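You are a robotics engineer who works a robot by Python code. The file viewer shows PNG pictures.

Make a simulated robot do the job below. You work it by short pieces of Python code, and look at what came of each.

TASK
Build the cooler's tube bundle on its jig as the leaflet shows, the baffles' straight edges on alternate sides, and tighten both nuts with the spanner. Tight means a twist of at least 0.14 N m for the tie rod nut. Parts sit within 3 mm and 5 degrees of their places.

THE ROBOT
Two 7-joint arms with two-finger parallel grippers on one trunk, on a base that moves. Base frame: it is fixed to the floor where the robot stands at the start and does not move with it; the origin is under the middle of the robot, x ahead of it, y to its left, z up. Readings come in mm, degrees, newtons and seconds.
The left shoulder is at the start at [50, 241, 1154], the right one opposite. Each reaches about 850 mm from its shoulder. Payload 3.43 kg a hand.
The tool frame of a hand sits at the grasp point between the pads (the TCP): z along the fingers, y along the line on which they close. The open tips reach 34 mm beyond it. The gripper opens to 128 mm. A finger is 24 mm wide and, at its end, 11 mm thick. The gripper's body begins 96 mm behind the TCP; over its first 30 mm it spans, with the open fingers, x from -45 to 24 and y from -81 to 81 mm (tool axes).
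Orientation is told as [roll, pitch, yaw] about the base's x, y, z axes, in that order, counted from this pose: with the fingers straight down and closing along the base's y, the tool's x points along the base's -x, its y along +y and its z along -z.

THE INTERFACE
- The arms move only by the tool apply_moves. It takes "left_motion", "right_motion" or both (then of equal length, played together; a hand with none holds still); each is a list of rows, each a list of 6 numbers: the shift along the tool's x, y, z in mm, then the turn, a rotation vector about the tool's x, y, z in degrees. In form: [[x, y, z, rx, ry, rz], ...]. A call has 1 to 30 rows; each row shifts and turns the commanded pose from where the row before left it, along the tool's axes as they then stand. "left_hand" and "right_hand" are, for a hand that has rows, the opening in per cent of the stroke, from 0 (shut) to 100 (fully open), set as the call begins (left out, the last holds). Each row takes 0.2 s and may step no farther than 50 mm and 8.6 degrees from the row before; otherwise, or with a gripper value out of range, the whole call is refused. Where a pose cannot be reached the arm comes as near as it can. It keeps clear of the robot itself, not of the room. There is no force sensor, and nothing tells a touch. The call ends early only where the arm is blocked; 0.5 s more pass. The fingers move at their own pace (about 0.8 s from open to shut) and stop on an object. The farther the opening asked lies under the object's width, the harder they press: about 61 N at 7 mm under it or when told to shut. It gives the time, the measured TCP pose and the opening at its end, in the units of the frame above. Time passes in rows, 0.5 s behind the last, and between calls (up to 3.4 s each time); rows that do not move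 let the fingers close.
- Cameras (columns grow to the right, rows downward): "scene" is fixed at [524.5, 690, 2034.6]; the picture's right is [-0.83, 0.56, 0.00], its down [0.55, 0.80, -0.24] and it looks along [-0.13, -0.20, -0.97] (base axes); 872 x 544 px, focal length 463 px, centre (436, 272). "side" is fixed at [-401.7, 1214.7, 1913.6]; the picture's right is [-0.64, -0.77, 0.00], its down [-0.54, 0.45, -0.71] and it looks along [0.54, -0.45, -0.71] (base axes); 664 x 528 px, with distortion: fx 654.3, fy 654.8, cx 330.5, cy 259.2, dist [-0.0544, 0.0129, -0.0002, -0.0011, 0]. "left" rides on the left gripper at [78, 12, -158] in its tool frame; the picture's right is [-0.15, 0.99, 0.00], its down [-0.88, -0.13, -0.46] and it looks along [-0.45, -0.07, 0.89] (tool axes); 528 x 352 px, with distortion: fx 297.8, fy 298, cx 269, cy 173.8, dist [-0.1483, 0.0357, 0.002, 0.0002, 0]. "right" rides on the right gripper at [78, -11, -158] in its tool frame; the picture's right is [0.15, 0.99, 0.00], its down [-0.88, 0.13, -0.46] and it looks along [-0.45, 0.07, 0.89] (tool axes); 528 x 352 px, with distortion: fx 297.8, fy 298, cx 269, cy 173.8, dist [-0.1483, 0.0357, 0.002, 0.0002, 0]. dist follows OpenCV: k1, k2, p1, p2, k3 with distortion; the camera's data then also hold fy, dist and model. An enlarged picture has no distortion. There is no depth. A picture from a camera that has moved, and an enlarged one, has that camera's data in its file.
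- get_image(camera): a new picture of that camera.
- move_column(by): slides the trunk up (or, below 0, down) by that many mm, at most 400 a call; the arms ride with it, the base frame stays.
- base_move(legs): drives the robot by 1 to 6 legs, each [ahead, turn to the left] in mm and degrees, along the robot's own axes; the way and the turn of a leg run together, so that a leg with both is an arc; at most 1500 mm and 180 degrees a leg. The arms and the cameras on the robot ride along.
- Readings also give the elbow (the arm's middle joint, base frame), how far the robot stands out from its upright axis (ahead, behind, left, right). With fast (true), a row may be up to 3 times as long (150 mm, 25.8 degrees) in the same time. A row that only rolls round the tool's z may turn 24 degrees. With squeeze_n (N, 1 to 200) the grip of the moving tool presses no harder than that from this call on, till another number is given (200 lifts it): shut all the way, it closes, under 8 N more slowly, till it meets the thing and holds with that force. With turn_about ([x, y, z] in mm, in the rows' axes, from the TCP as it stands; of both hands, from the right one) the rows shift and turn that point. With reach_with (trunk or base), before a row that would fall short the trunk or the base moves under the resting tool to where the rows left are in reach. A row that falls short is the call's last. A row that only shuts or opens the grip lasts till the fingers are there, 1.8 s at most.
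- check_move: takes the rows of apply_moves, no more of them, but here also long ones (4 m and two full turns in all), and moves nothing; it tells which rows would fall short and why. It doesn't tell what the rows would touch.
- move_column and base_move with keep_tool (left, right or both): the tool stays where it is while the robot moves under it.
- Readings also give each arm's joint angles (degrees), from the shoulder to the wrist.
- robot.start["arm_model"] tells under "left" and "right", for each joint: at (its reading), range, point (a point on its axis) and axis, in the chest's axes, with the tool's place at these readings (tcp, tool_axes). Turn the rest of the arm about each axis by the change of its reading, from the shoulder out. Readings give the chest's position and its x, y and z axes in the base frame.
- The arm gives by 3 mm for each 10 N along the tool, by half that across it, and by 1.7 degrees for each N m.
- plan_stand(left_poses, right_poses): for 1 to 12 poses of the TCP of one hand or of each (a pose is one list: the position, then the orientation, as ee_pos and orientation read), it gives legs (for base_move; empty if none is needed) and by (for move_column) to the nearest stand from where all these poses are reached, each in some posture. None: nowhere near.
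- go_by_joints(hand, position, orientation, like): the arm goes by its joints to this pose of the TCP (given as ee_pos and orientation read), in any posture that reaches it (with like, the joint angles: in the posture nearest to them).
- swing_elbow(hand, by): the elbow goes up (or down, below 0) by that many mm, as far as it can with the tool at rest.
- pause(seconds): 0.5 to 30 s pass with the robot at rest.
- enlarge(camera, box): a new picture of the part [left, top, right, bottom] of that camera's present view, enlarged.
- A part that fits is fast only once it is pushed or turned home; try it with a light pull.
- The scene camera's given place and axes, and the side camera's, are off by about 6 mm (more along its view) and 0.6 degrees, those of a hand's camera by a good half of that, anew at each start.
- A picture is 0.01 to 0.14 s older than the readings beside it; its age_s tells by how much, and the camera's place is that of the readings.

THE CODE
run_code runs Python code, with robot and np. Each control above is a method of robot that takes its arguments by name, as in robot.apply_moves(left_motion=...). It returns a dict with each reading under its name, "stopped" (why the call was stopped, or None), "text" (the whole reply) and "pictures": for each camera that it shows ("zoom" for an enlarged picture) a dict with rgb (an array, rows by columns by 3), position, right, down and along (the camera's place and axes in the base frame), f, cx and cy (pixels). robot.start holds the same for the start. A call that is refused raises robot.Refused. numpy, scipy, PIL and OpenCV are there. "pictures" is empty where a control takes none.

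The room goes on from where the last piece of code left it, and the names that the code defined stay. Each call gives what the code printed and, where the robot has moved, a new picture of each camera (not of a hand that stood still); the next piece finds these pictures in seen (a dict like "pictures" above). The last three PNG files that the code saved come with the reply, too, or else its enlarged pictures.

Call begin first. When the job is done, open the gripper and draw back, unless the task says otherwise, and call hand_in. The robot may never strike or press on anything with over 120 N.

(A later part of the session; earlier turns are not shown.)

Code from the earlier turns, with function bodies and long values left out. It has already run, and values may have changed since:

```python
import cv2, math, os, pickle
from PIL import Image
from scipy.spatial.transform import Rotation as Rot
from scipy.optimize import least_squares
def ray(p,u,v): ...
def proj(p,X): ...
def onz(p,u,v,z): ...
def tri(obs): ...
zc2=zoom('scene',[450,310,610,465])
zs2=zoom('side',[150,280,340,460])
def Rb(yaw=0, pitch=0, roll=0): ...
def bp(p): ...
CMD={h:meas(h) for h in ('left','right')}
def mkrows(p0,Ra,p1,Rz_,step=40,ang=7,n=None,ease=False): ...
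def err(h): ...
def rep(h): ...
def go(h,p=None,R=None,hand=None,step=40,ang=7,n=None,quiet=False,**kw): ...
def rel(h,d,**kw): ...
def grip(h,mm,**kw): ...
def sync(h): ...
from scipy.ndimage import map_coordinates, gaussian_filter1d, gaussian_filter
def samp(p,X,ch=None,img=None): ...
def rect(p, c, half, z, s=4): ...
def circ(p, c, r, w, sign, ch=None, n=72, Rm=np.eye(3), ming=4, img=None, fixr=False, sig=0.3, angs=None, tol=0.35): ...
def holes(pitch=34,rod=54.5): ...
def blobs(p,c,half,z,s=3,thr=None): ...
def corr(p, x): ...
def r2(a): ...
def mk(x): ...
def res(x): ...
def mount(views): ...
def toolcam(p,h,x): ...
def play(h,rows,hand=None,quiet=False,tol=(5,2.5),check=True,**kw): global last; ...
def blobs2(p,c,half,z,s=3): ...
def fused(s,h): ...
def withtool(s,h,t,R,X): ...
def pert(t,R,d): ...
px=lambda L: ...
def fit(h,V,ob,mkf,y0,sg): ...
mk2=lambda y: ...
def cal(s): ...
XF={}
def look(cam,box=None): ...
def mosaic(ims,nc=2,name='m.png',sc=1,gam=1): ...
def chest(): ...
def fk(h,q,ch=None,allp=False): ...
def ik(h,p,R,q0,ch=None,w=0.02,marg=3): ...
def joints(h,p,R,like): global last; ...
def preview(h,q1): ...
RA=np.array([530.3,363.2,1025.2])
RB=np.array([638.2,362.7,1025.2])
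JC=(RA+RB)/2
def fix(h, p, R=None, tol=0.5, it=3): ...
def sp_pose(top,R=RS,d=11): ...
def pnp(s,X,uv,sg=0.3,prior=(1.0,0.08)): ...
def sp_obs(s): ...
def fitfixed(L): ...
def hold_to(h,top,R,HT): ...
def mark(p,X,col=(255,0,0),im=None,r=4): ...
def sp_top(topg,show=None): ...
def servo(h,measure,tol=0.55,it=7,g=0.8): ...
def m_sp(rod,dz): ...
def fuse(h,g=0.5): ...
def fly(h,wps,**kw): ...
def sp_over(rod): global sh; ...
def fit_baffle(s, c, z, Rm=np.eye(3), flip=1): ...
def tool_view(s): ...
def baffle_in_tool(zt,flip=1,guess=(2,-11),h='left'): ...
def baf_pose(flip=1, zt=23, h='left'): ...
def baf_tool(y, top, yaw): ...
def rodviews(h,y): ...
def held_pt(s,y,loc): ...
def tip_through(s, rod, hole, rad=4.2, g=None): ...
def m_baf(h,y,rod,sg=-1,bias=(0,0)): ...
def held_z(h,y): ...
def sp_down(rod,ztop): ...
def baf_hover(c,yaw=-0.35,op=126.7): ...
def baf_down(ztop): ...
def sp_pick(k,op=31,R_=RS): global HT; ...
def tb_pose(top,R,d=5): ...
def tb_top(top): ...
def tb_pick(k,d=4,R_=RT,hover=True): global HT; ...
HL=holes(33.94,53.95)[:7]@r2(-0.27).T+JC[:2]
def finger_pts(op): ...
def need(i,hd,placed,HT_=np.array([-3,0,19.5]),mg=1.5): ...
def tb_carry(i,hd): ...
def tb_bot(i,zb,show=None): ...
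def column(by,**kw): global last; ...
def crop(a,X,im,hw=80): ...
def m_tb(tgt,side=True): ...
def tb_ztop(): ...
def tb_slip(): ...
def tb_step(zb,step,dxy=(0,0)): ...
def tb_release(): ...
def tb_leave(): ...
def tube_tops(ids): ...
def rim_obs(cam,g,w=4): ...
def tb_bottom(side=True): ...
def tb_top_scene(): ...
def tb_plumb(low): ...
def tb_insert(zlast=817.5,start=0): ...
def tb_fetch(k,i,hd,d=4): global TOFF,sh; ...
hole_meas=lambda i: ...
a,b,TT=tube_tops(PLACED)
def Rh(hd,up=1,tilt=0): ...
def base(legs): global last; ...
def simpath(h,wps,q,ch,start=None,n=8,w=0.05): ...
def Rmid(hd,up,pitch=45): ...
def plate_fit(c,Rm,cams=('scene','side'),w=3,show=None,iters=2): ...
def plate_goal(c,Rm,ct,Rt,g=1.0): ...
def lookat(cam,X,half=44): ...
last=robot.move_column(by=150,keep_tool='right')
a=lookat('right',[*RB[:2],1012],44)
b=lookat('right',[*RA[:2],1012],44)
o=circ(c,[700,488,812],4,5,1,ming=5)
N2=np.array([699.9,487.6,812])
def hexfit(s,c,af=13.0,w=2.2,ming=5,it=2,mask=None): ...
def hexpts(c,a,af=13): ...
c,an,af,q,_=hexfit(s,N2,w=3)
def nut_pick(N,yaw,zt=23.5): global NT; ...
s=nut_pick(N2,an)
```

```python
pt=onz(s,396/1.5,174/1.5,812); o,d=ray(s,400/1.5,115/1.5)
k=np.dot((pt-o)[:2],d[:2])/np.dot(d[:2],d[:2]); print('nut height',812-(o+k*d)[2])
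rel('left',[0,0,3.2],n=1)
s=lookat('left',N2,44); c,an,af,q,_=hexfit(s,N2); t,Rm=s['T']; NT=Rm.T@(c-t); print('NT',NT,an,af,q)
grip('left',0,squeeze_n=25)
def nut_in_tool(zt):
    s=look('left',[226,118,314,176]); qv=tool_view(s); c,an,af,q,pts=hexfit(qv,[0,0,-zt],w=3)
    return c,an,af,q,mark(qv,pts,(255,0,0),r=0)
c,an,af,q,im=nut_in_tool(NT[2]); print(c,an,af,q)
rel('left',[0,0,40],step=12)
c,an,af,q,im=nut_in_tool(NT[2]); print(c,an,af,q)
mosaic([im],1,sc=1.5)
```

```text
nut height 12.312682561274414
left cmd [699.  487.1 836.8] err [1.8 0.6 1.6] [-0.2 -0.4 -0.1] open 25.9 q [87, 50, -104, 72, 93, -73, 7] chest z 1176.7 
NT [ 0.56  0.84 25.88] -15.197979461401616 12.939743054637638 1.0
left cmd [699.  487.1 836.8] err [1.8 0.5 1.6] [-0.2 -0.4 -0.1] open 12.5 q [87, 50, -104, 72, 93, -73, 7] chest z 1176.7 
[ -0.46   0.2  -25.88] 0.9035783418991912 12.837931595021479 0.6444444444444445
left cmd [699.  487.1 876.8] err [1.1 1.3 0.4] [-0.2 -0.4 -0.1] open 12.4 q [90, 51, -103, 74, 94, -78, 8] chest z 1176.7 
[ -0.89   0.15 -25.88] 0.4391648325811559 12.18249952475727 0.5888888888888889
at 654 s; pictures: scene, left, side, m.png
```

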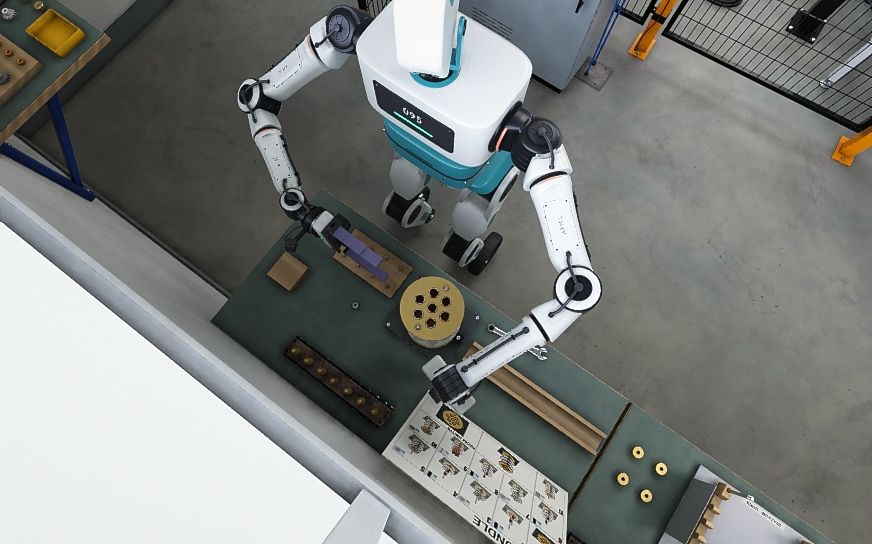

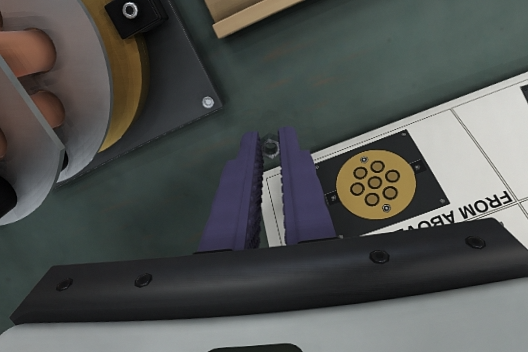

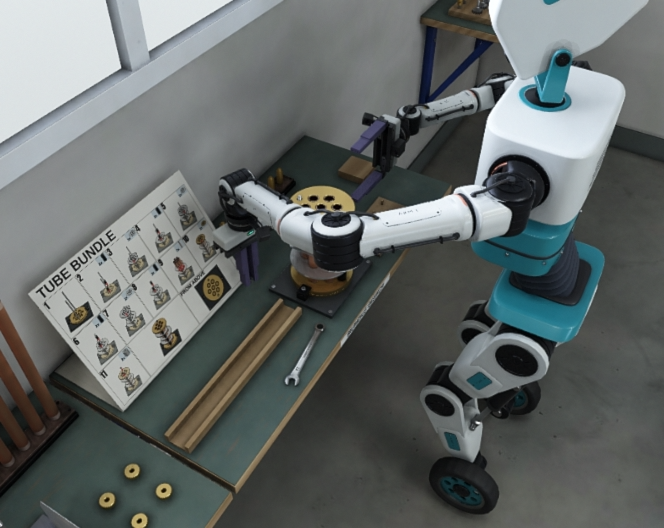

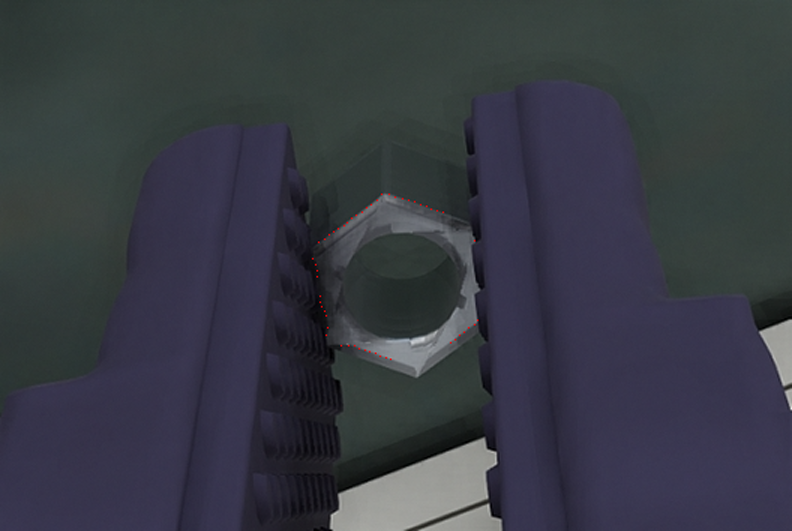

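```python
NT=np.array([0.5,0.15,25.9]); NH=12.0
def nut_pose(rod,gap,yaw):
    R=Rb(yaw); return rod+[0,0,gap+NH]-R@NT,R
p,R=nut_pose(RB,24,90)
fly('left',[([690,500,1100],Rb(-15)),([660,420,1110],Rb(40)),(p+[0,0,15],R),(p,R)])
def tip_obs(rod):
    s=lookat('left',rod,44); o=circ(s,rod,3,2.4,-1,ming=4,fixr=True); o=circ(s,o['c'],3,0.8,-1,ming=4)
    return s,o
s,o=tip_obs(RB); print(o['c'],o['r'],o['q'])
a=lookat('right',RB+[0,0,12],44)
def rot90(im): return np.ascontiguousarray(np.rot90(im,-1))
mosaic([mark(s,o['pts'],(255,0,0),r=0),rot90(a['rgb'])],2,sc=1.5,gam=0.8)
```

```text
left cmd [ 638.4  363.2 1087.1] err [1.5 3.7 0.2] [ 0.  -0.1  0.1] open 12.1 q [115, 46, -99, 92, 107, -98, 136] chest z 1181.4 
[ 639.04  364.14 1025.2 ] 2.9596159404341376 0.9166666666666666
at 661 s; pictures: scene, left, side, m.png
```

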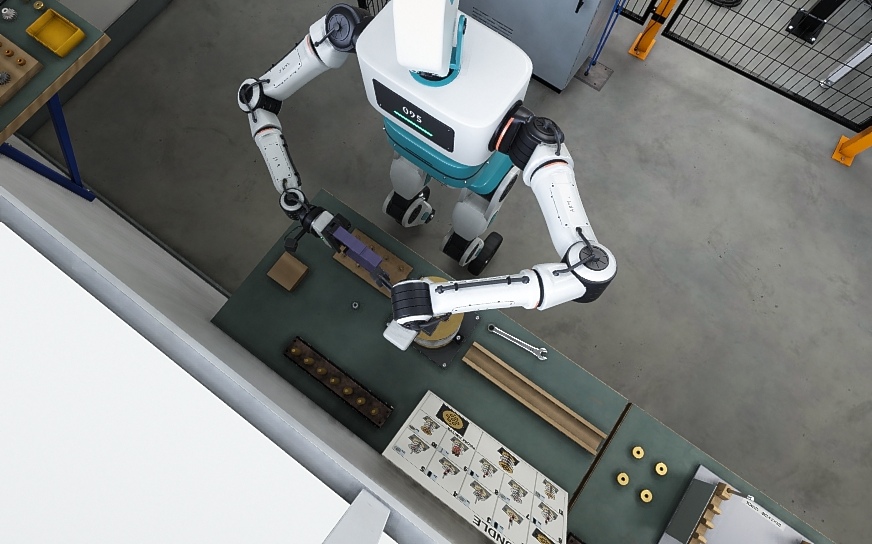

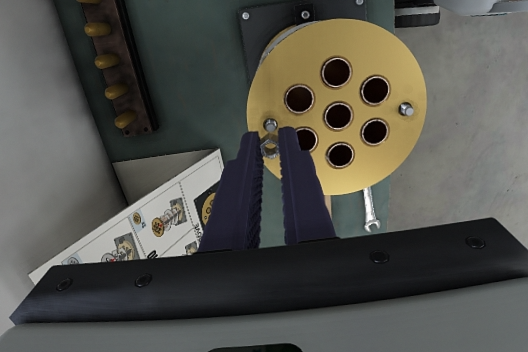

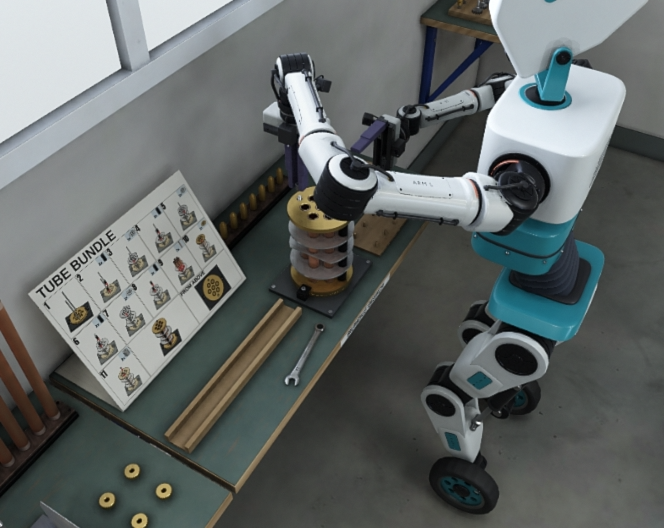

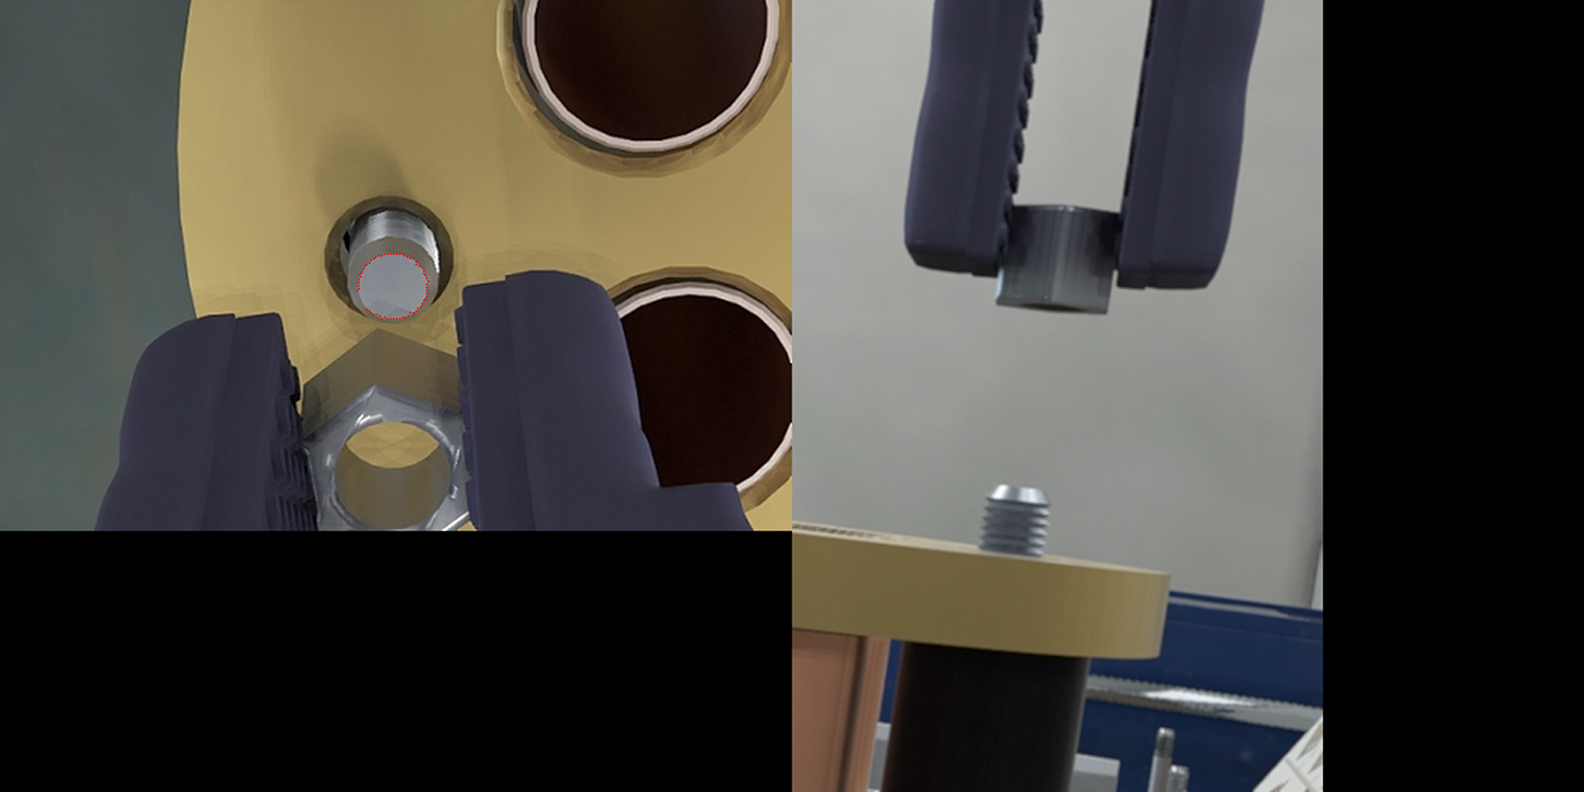

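```python
a=lookat('scene',[*JC[:2],1018],50)
TUB=np.array([TT[i] for i in range(7)]); TUB[:,2]=1018
def tubes_obs(s,G,qmin=0.6):
    ids=[];uv=[]
    for i in range(7):
        u,v=proj(s,G[i])[0]
        if not(0<u<s['rgb'].shape[1] and 0<v<s['rgb'].shape[0]): continue
        o=circ(s,G[i],9.8,3.2,1,ch=2,ming=25,fixr=True,sig=0.2)
        if o: o=circ(s,o['c'],9.8,0.9,1,ch=2,ming=25,sig=0.2,tol=0.25)
        if o and o['q']>qmin: ids.append(i); uv.append(proj(s,o['c'])[0])
    return ids,np.array(uv)
s=look('left',[240,20,450,190]); ids,uv=tubes_obs(s,TUB,0.4); print(ids)
_,oB=tip_obs(RB); sA,oA=tip_obs(RA); print(oA['c'],oA['q'],oB['c'])
uvt=np.array([proj(s,oA['c'])[0],proj(s,oB['c'])[0]])
q=pnp(s,np.vstack([RA,RB]),uvt,0.15,(2,0.08)); print(q['d'],q['res'])
for i,p_ in zip(ids,uv):
    X=onz(q,*p_,1018); print(i,X[:2]-HL[i]); TUB[i]=X
rest=[i for i in range(7) if i not in ids]; print(rest)
for i in rest: TUB[i,:2]=HL[i]+np.mean([TUB[j,:2]-HL[j] for j in ids],0)
def loc(h='left'):
    s=look(h); uv0=proj(s,TUB); lo=uv0.min(0)-30; hi=uv0.max(0)+30
    s=look(h,[max(lo[0],0),max(lo[1],0),min(hi[0],528),min(hi[1],352)])
    ids,uv=tubes_obs(s,TUB)
    if len(ids)<3: print('few landmarks',ids); return s['T'],s
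    q=pnp(s,TUB[ids],uv,0.3,(1.0,0.08)); return q['T'],q
def nut_off(rod):
    (t,R),q=loc(); b=t+R@(NT+[0,0,NH]); return b-rod
print(nut_off(RB))
def m_nut(rod):
    def f():
        d=nut_off(rod); print('   gap',round(d[2],2),end=''); return -d[:2]
    return f
d=nut_off(RB); go('left',CMD['left'][0]-d+[0,0,6],Rb(90),step=8)
d=nut_off(RB); go('left',CMD['left'][0]-d+[0,0,2.5],Rb(90),n=1)
print(servo('left',m_nut(RB),tol=0.4,it=10,g=0.7))
a=lookat('right',RB+[0,0,5],44); s=lookat('left',RB+[0,0,10],44)
mosaic([s,rot90(a['rgb'])],2,sc=1.5,gam=0.8)
```

```text
[0, 1, 2, 3, 4, 5, 6]
[ 530.8   364.91 1025.2 ] 1.0 [ 639.04  364.15 1025.2 ]
[-0.84 -1.25 -0.64 -0.   -0.02  0.11] [-0.01 -0.05  0.01  0.05]
0 [ 0.36 -0.39]
1 [ 0.02 -0.73]
2 [ 0.17 -0.55]
3 [ 0.65 -0.53]
4 [ 0.32 -0.43]
5 [ 0.1  -0.25]
6 [ 0.2  -0.63]
[]
[ 0.44  2.74 23.45]
left cmd [ 638.7  362.3 1069.7] err [-0.1 -0.   0.8] [ 0.1 -0.1  0.1] open 12.1 q [115, 46, -102, 94, 107, -96, 137] chest z 1179.6 
left cmd [ 638.3  363.1 1065.3] err [-0.3 -0.3  1.2] [ 0.  -0.2  0.1] open 12.1 q [114, 46, -102, 94, 107, -95, 137] chest z 1179.6 
   gap 2.83  servo 0 [-0.15 -0.25]
True
at 662 s; pictures: scene, left, side, m.png
```

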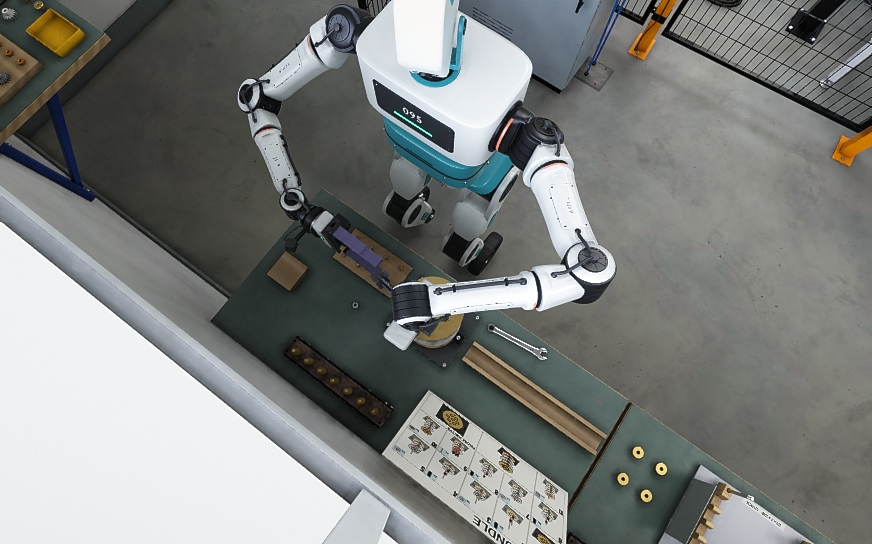

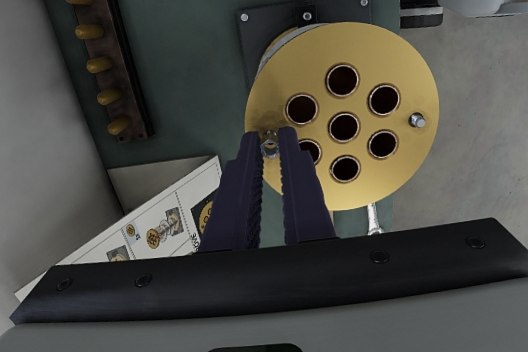

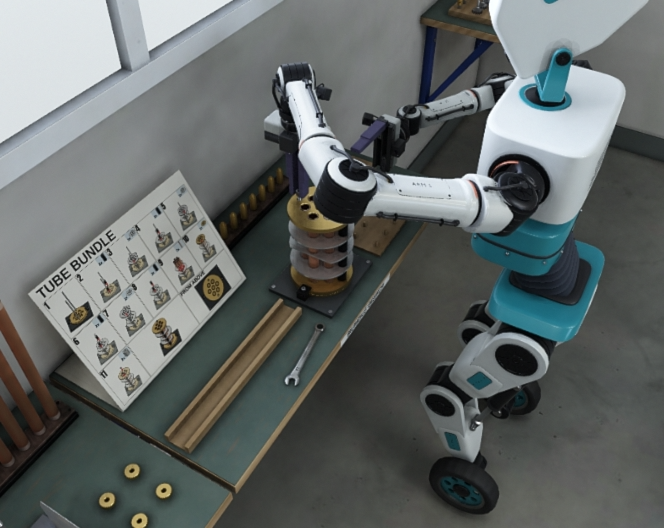

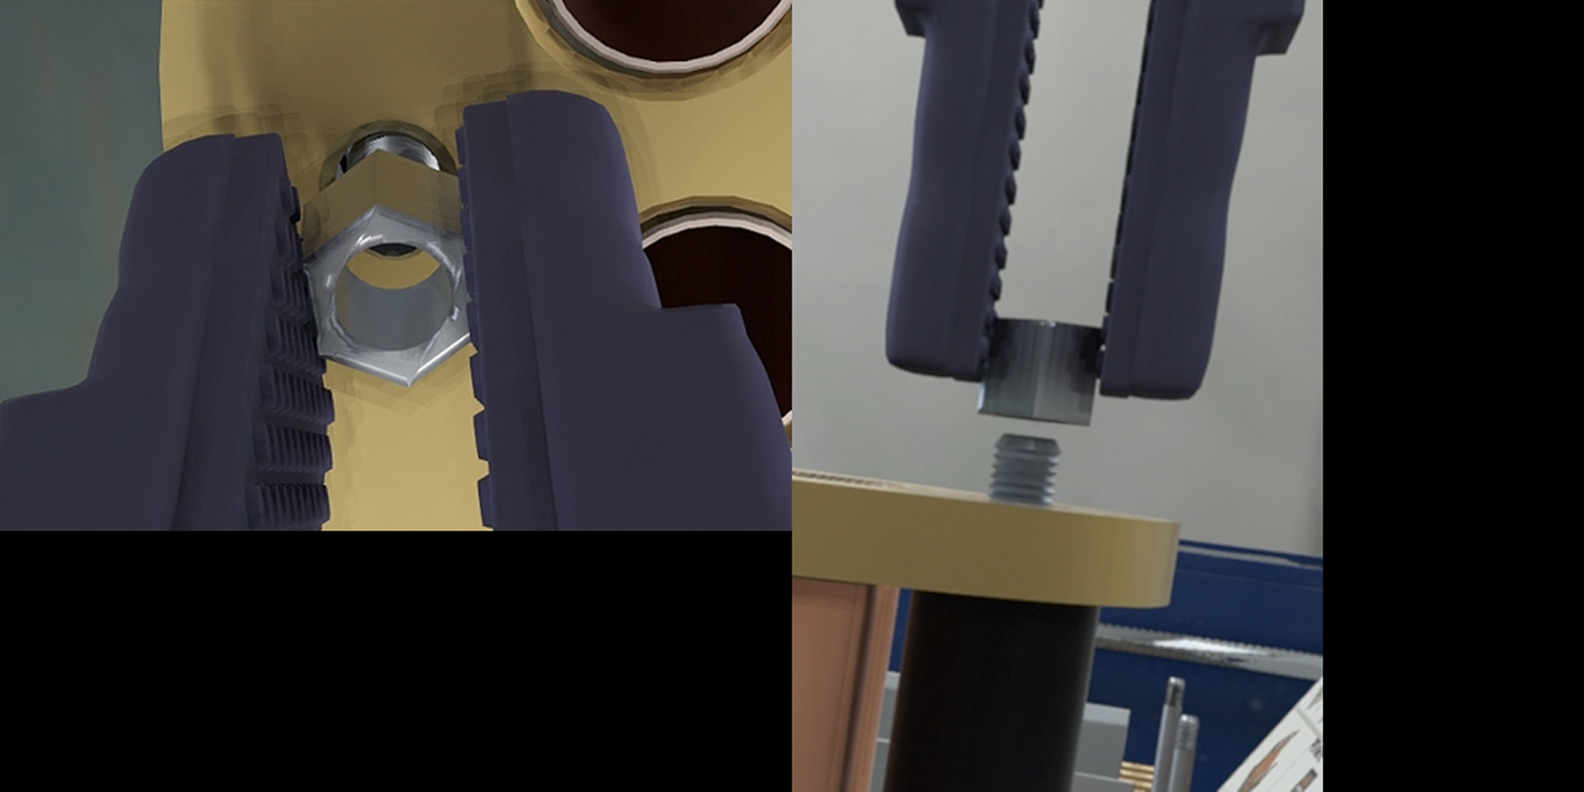

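```python
def sideview(rod,dz=0):
    a=lookat('right',rod+[0,0,dz],44)
    # rectify on the vertical plane through the rod, facing the camera: 12 px/mm, z from 1045 down to 1005
    d=a['position']-rod; d[2]=0; d/=np.linalg.norm(d); e=np.array([-d[1],d[0],0])
    xs=np.arange(-22,22,1/12); zs=np.arange(1045,1005,-1/12)
    X=np.array([rod[0],rod[1],0])+xs[None,:,None]*e+zs[:,None,None]*np.array([0,0,1.])
    uv=proj(a,X.reshape(-1,3)).reshape(len(zs),len(xs),2).astype(np.float32)
    im=cv2.remap(a['rgb'],uv[...,0],uv[...,1],cv2.INTER_CUBIC)
    for z in range(1006,1045): im[int(round((1045-z)*12)),:(14 if z%5 else 30)]=(255,0,0)
    return im
ims=[sideview(RB)]
fuse('left',0.7)
for dz in (-3.5,-2,-2):
    rel('left',[-0.4 if dz==-3.5 else 0,0,dz],n=2); print(nut_off(RB)); ims.append(sideview(RB))
mosaic(ims,2,gam=0.8)
```

```text
left cmd [ 637.7  362.9 1062.6] err [-0.1  0.2  0.6] [ 0.  -0.1  0. ] open 12.1 q [114, 46, -102, 94, 107, -95, 137] chest z 1179.6 
[ 0.07 -1.18  0.22]
left cmd [ 637.7  362.9 1060.6] err [0.  0.  0.2] [0.1 0.  0. ] open 12.2 q [114, 46, -102, 94, 106, -94, 137] chest z 1179.5 
[ 0.03 -0.46 -2.93]
left cmd [ 637.7  362.9 1058.6] err [0.  0.  2.2] [ 0.1 -0.1  0. ] open 12.1 q [114, 46, -102, 94, 106, -94, 137] chest z 1179.7 
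[ 0.04 -0.47 -2.96]
at 664 s; pictures: scene, left, side, m.png
```

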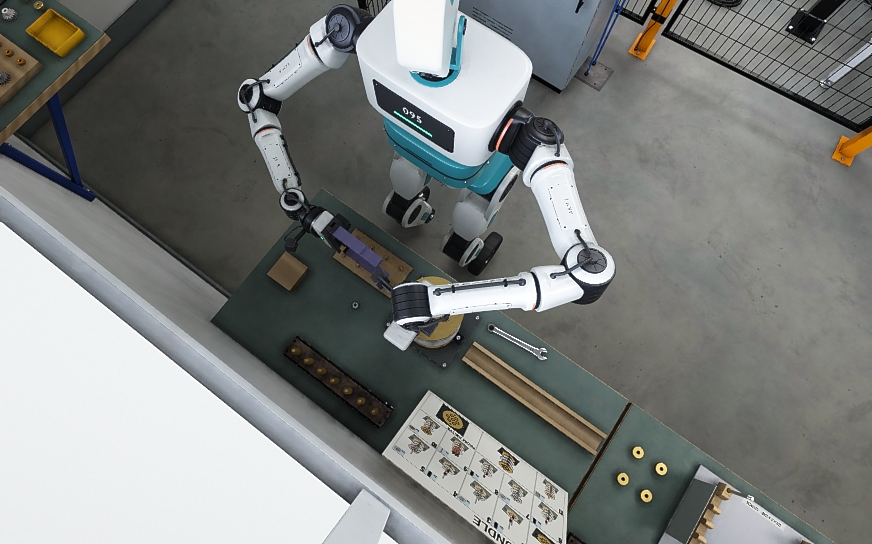

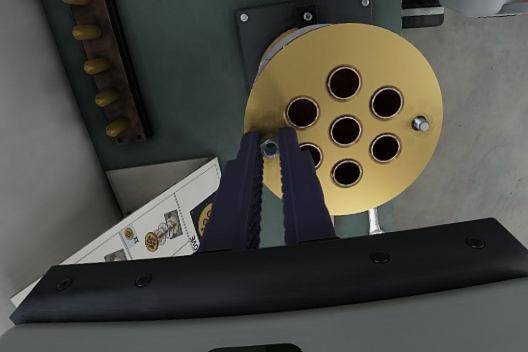

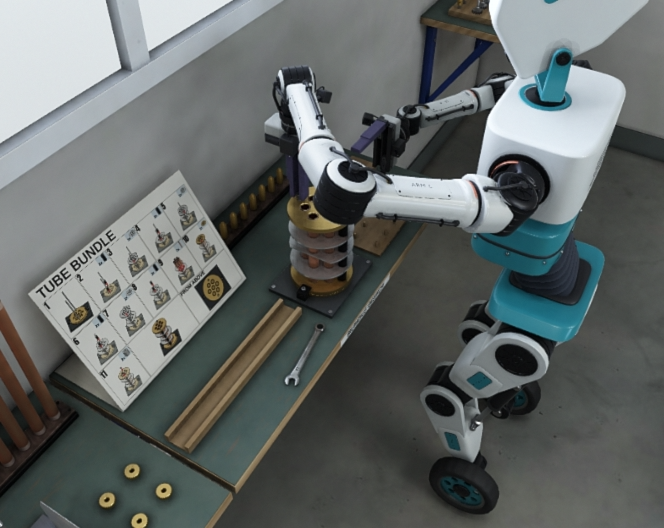

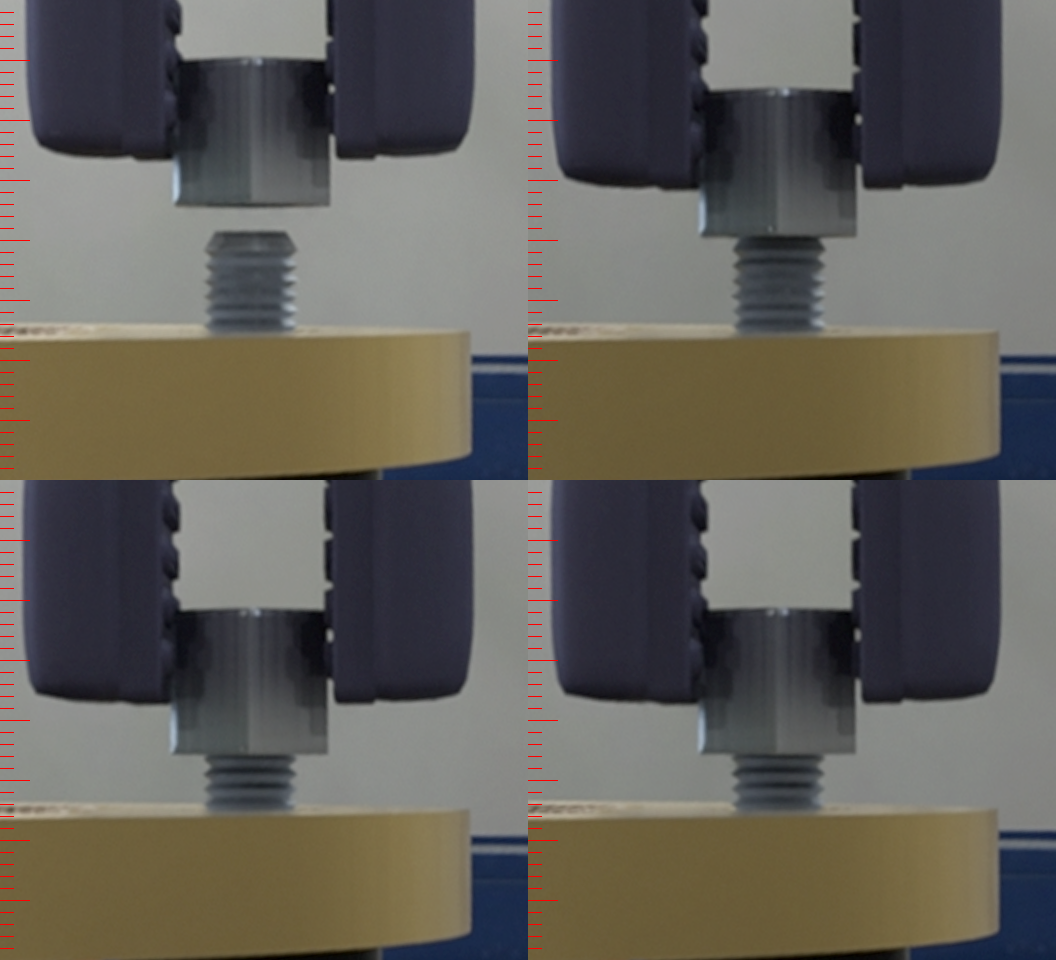

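```python
def yaw_of(R): return np.degrees(np.arctan2(-R[1,0],-R[0,0]))
def screw(deg,dz,pt=None,ang=8):
    p,R=CMD['left']; pt=NT if pt is None else pt; c=p+R@pt; n=int(np.ceil(abs(deg)/ang)); rows=[]
    for k in range(1,n+1):
        Rk=Rot.from_euler('z',deg*k/n,degrees=True).as_matrix()@CMD['left'][1]; pk=c+[0,0,dz*k/n]-Rk@pt
        rows+=mkrows(p,R,pk,Rk,n=1); p,R=pk,Rk
    play('left',rows,tol=(7,4))
def nut_gap(im):
    # rows of the rectified side view: the lowest row where the nut (wider than the rod) is seen, against the plate's top
    g=im.astype(float); prof=g[:,[264-72-12,264+72-12]].mean(2).mean(1); return prof
ims=[]
for k in range(3):
    screw(-90,-0.3); print(nut_off(RB)); ims.append(sideview(RB))
mosaic(ims,2,gam=0.8)
```

```text
left cmd [ 638.2  362.3 1058.3] err [-0.2  0.6  2.1] [ 0.  -0.2 -0.1] open 12.1 q [108, 47, -94, 94, 103, -98, 48] chest z 1182.4 
[ 0.02 -0.56 -3.21]
left cmd [ 637.6  361.9 1058. ] err [-0.1  0.3  2. ] [-0.2 -0.  -0.2] open 12.1 q [105, 47, -90, 94, 101, -100, -42] chest z 1182.3 
[-0.03 -0.56 -3.51]
left cmd [ 637.2  362.5 1057.7] err [-0.1 -0.1  1.9] [-0.2 -0.2 -0.5] open 12.1 q [102, 47, -86, 94, 100, -102, -132] chest z 1178.6 
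few landmarks [3]
[-0.57  0.24 -3.85]
at 673 s; pictures: scene, left, side, m.png
```

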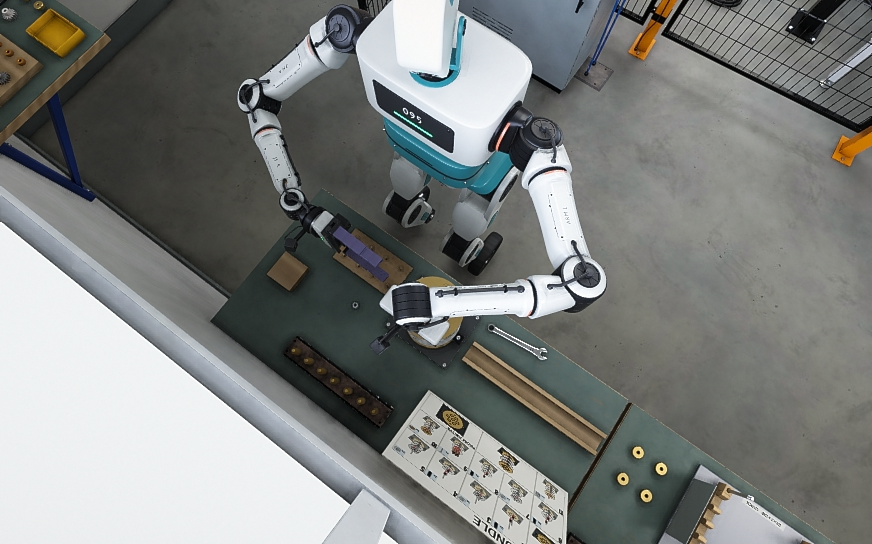

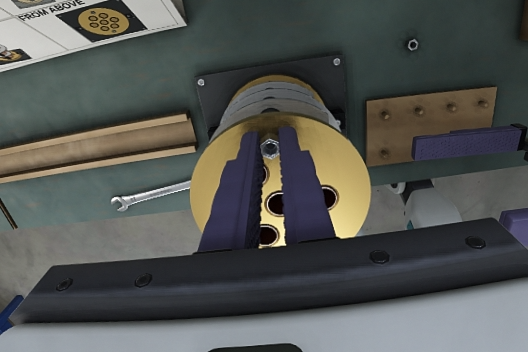

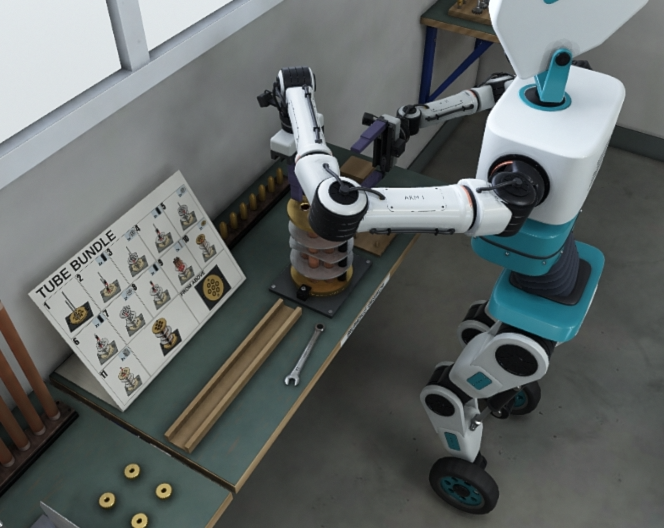

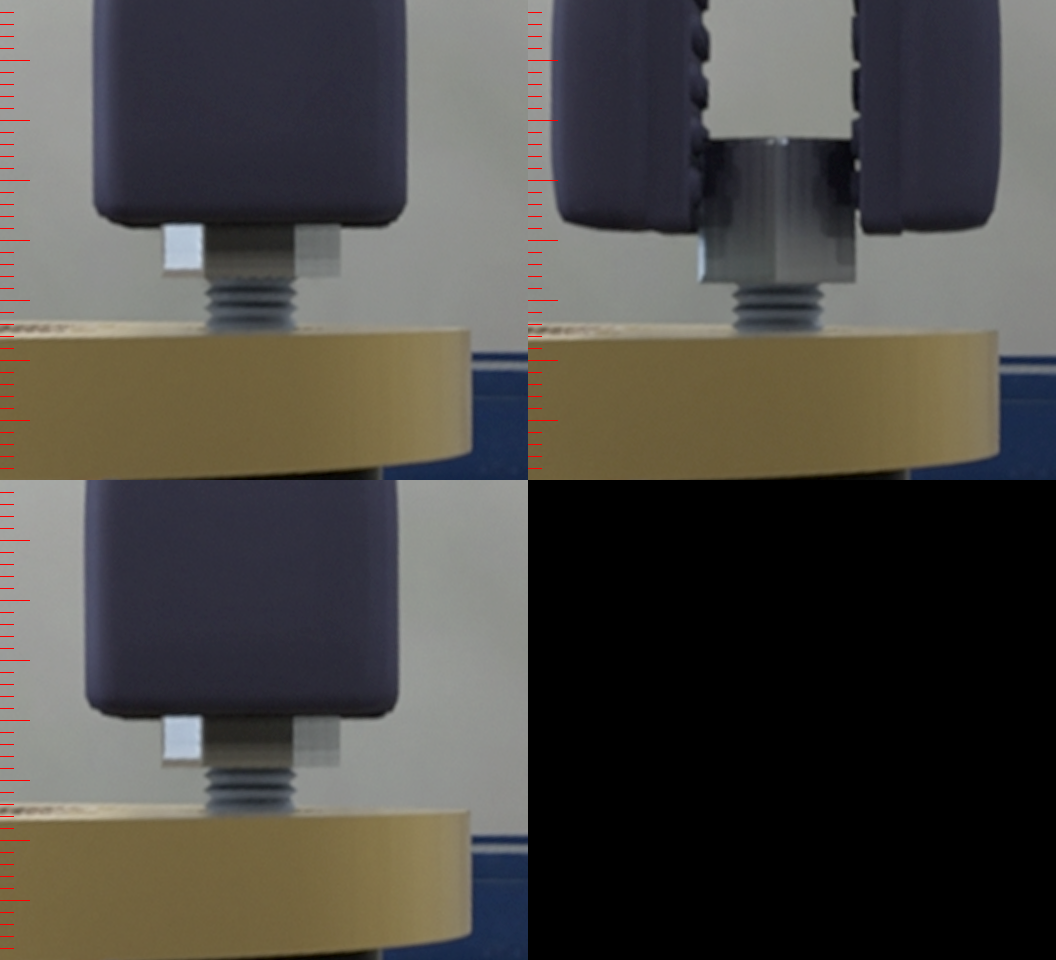

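```python
def roll_to(yaw,cur):
    n=int(np.ceil(abs(yaw-cur)/20)); d=-(yaw-cur)/n
    play('left',[[0,0,0,0,0,float(d)]]*n,quiet=True,tol=(7,3))
def nut_seen(rod,ztop):
    s=lookat('left',np.array([*rod[:2],ztop]),44)
    c,an,af,q,pts=hexfit(s,[*rod[:2],ztop],w=2.6)
    return s,c,an,af,q,pts
def regrip(rod,gap,ycur,ynew,sq=15):
    global NT
    e,_=err('left')
    if e[2]>1: rel('left',[0,0,e[2]-0.5],n=1,quiet=True,tol=(7,4))
    grip('left',23,quiet=True,tol=(7,4)); play('left',[[0]*6],quiet=True,tol=(7,4))
    roll_to(ynew,ycur)
    for k in range(4):
        (t,R),q=loc(); want=np.array([rod[0],rod[1]-0.4,1017.6+gap+NH+25.7]); d=want-t
        if np.linalg.norm(d[:2])<0.7 and abs(d[2])<1.0: break
        go('left',CMD['left'][0]+0.8*d,n=1,quiet=True)
    dy=(ynew-yaw_of(R)+180)%360-180
    if abs(dy)>0.4: play('left',[[0,0,0,0,0,-dy]],quiet=True)
    NT=R.T@(np.array([rod[0],rod[1]-0.4,1017.6+gap+NH])-t); NT[1]*=0.5
    grip('left',0,squeeze_n=sq,quiet=True); play('left',[[0]*6],quiet=True)
    print('regrip d',d.round(1),'open',last['left_opening']); assert 11.5<last['left_opening']<13.6
gap=3.75; ims=[]
screw(-15,-0.05); gap-=15/288
for k in range(3):
    regrip(RB,gap,-195,105)
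    screw(-300,-1.04); gap-=300/288; ims.append(sideview(RB)); print('gap should be',round(gap,2))
mosaic(ims,2,gam=0.8)
```

```text
left cmd [ 637.2  362.6 1057.7] err [1.1 1.  1.9] [-0.1 -0.6 -0.3] open 12.1 q [102, 47, -85, 95, 99, -103, -146] chest z 1178.6 
regrip d [-0.5  0.2  0.3] open 12.3
left cmd [ 638.1  362.6 1057.4] err [0.3 0.6 0.7] [-0.2  0.  -0.1] open 12.3 q [101, 47, -85, 94, 98, -103, -146] chest z 1184.4 
gap should be 2.66
regrip d [ 0.2 -0.1 -0.4] open 12.6
left cmd [ 637.9  363.  1056. ] err [ 0.2 -0.8  2.9] [-0.  -0.   0.1] open 12.6 q [101, 47, -85, 95, 99, -102, -146] chest z 1183.9 
gap should be 1.61
regrip d [ 0.7 -0.2 -0.8] open 12.3
left cmd [ 638.3  362.7 1053.7] err [0.3 0.1 2.8] [-0.  -0.3  0.6] open 12.3 q [101, 47, -86, 95, 99, -102, -145] chest z 1181.3 
gap should be 0.57
at 723 s; pictures: scene, left, side, m.png
```

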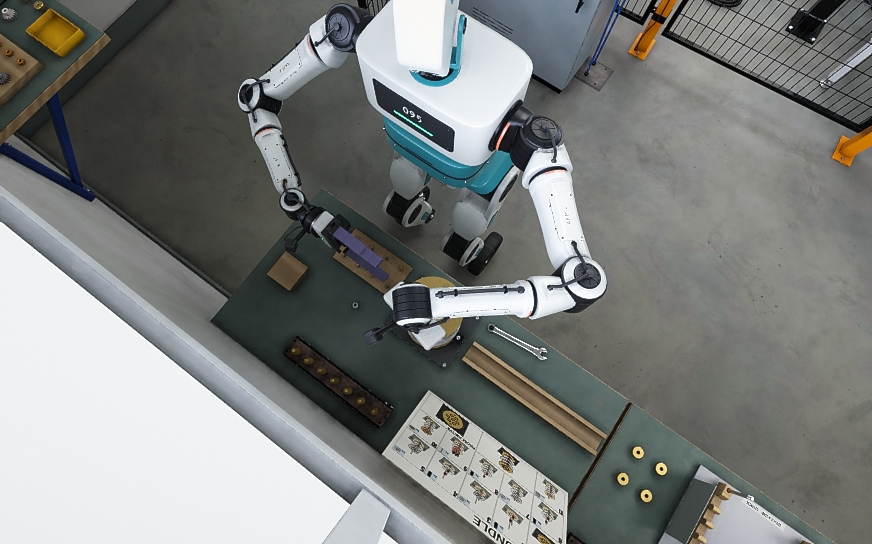

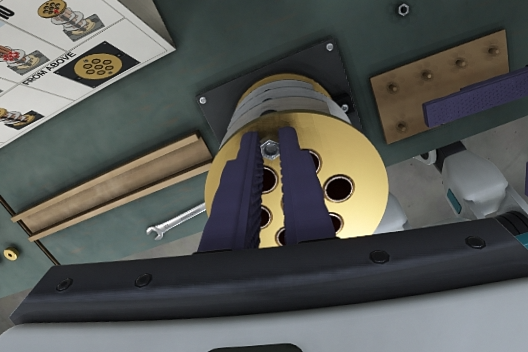

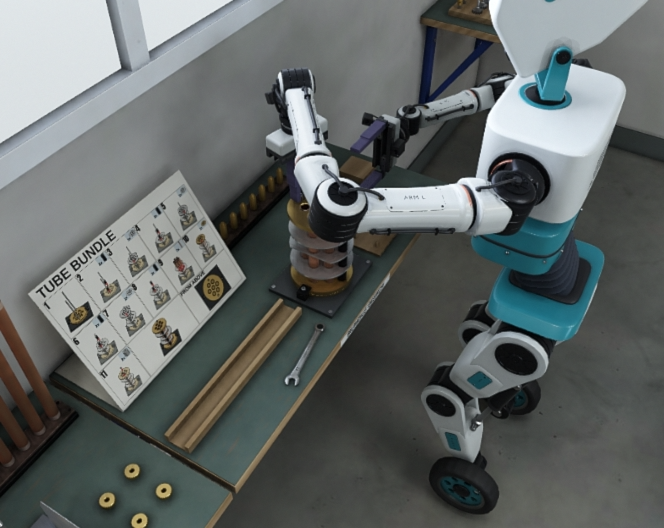

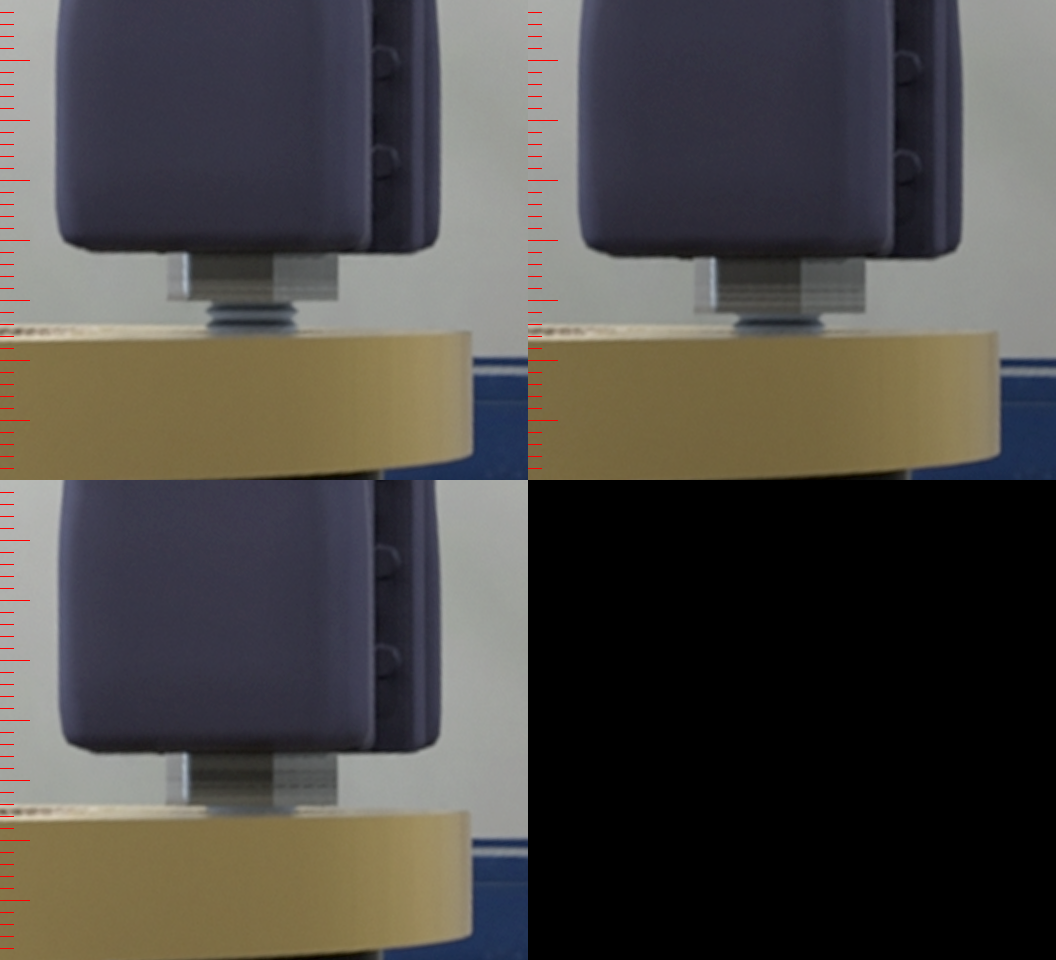

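```python
import inspect
i0=sideview(RB)
regrip(RB,gap,-195,45,sq=10)
screw(-90,-0.3)
i1=sideview(RB)
Image.fromarray(np.hstack([i0,i1])).save('a.png')
print(last['left_opening'])
```

```text
regrip d [-0.5 -0.2 -0.1] open 12.8
left cmd [ 637.6  363.4 1053. ] err [ 0.5 -0.4  2.5] [ 0.  -0.1  0.4] open 12.8 q [107, 47, -93, 94, 102, -99, 3] chest z 1179.7 
12.8
at 734 s; pictures: scene, left, side, a.png
```

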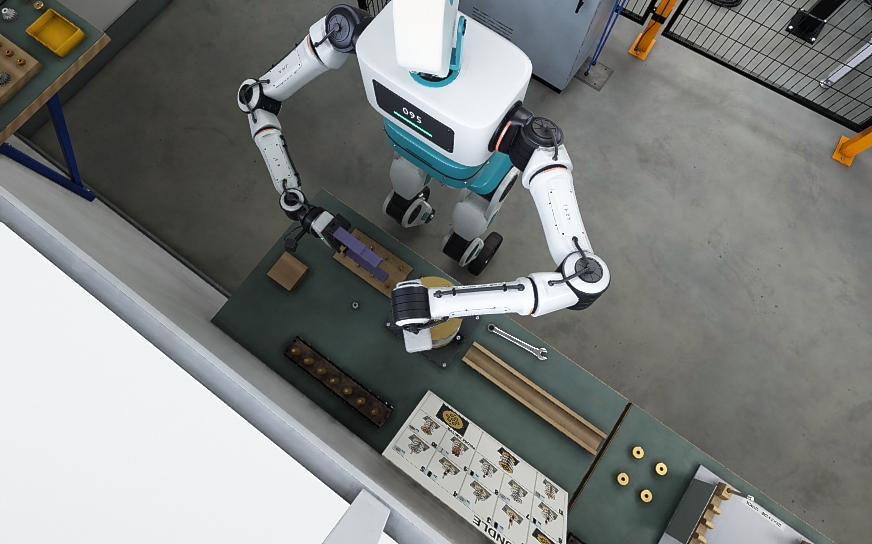

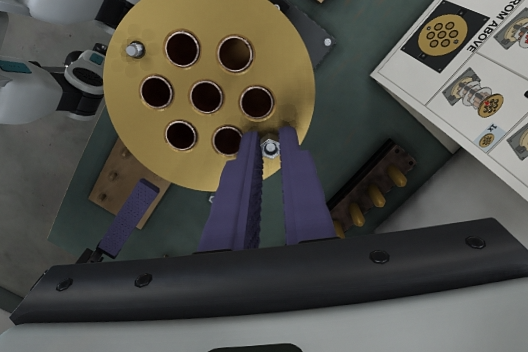

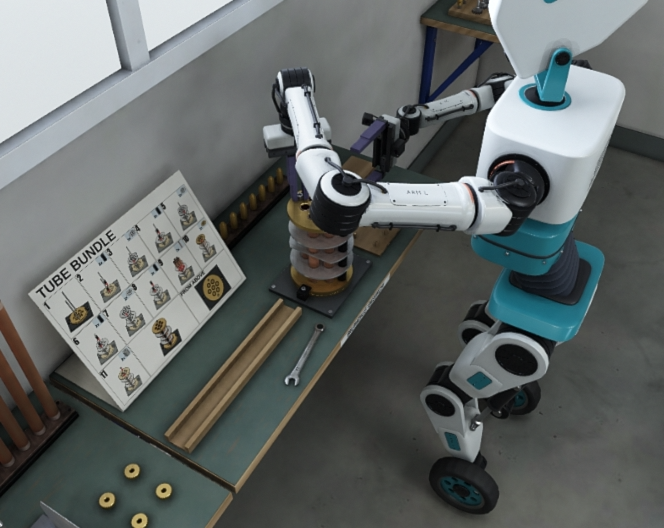

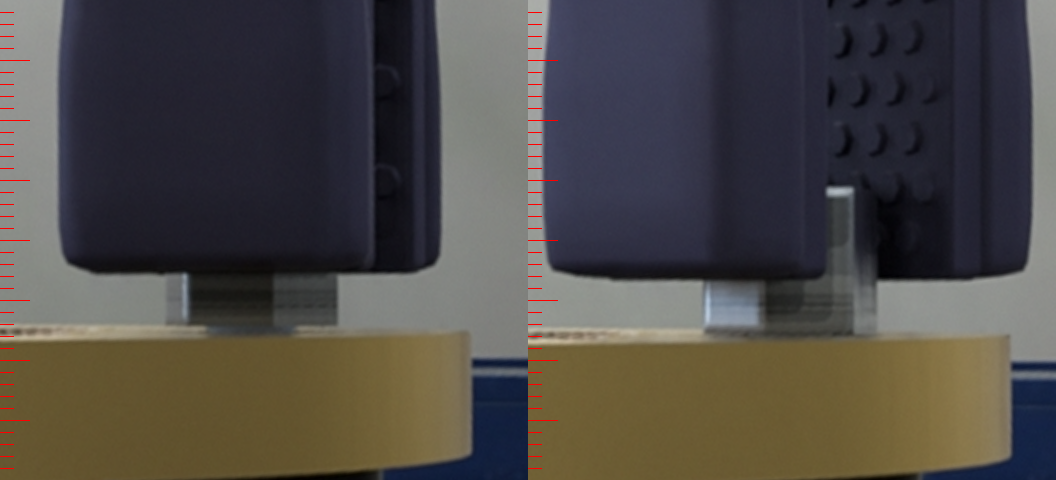

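```python
e,_=err('left')
rel('left',[0,0,e[2]-0.5],n=1,quiet=True,tol=(7,4))
grip('left',26,quiet=True,tol=(7,4)); play('left',[[0]*6],quiet=True)
rel('left',[0,0,20],step=8)
a=lookat('right',RB+[0,0,-4],16)
s,c,an,af,q,pts=nut_seen(RB,1030.0); print(c,an,af,q)
Image.fromarray(a['rgb']).save('a.png'); Image.fromarray(sideview(RB)).save('b.png'); Image.fromarray(s['rgb']).save('c.png')
```

```text
left cmd [ 637.6  363.4 1075. ] err [-0.1 -1.1  3.9] [0.1 0.  0.4] open 25.7 q [109, 46, -92, 93, 104, -101, 3] chest z 1179.4 
[ 638.53  363.7  1030.  ] 15.53744408913623 12.4763477634811 0.8333333333333334
at 736 s; pictures: scene, left, side, a.png, b.png, c.png
```

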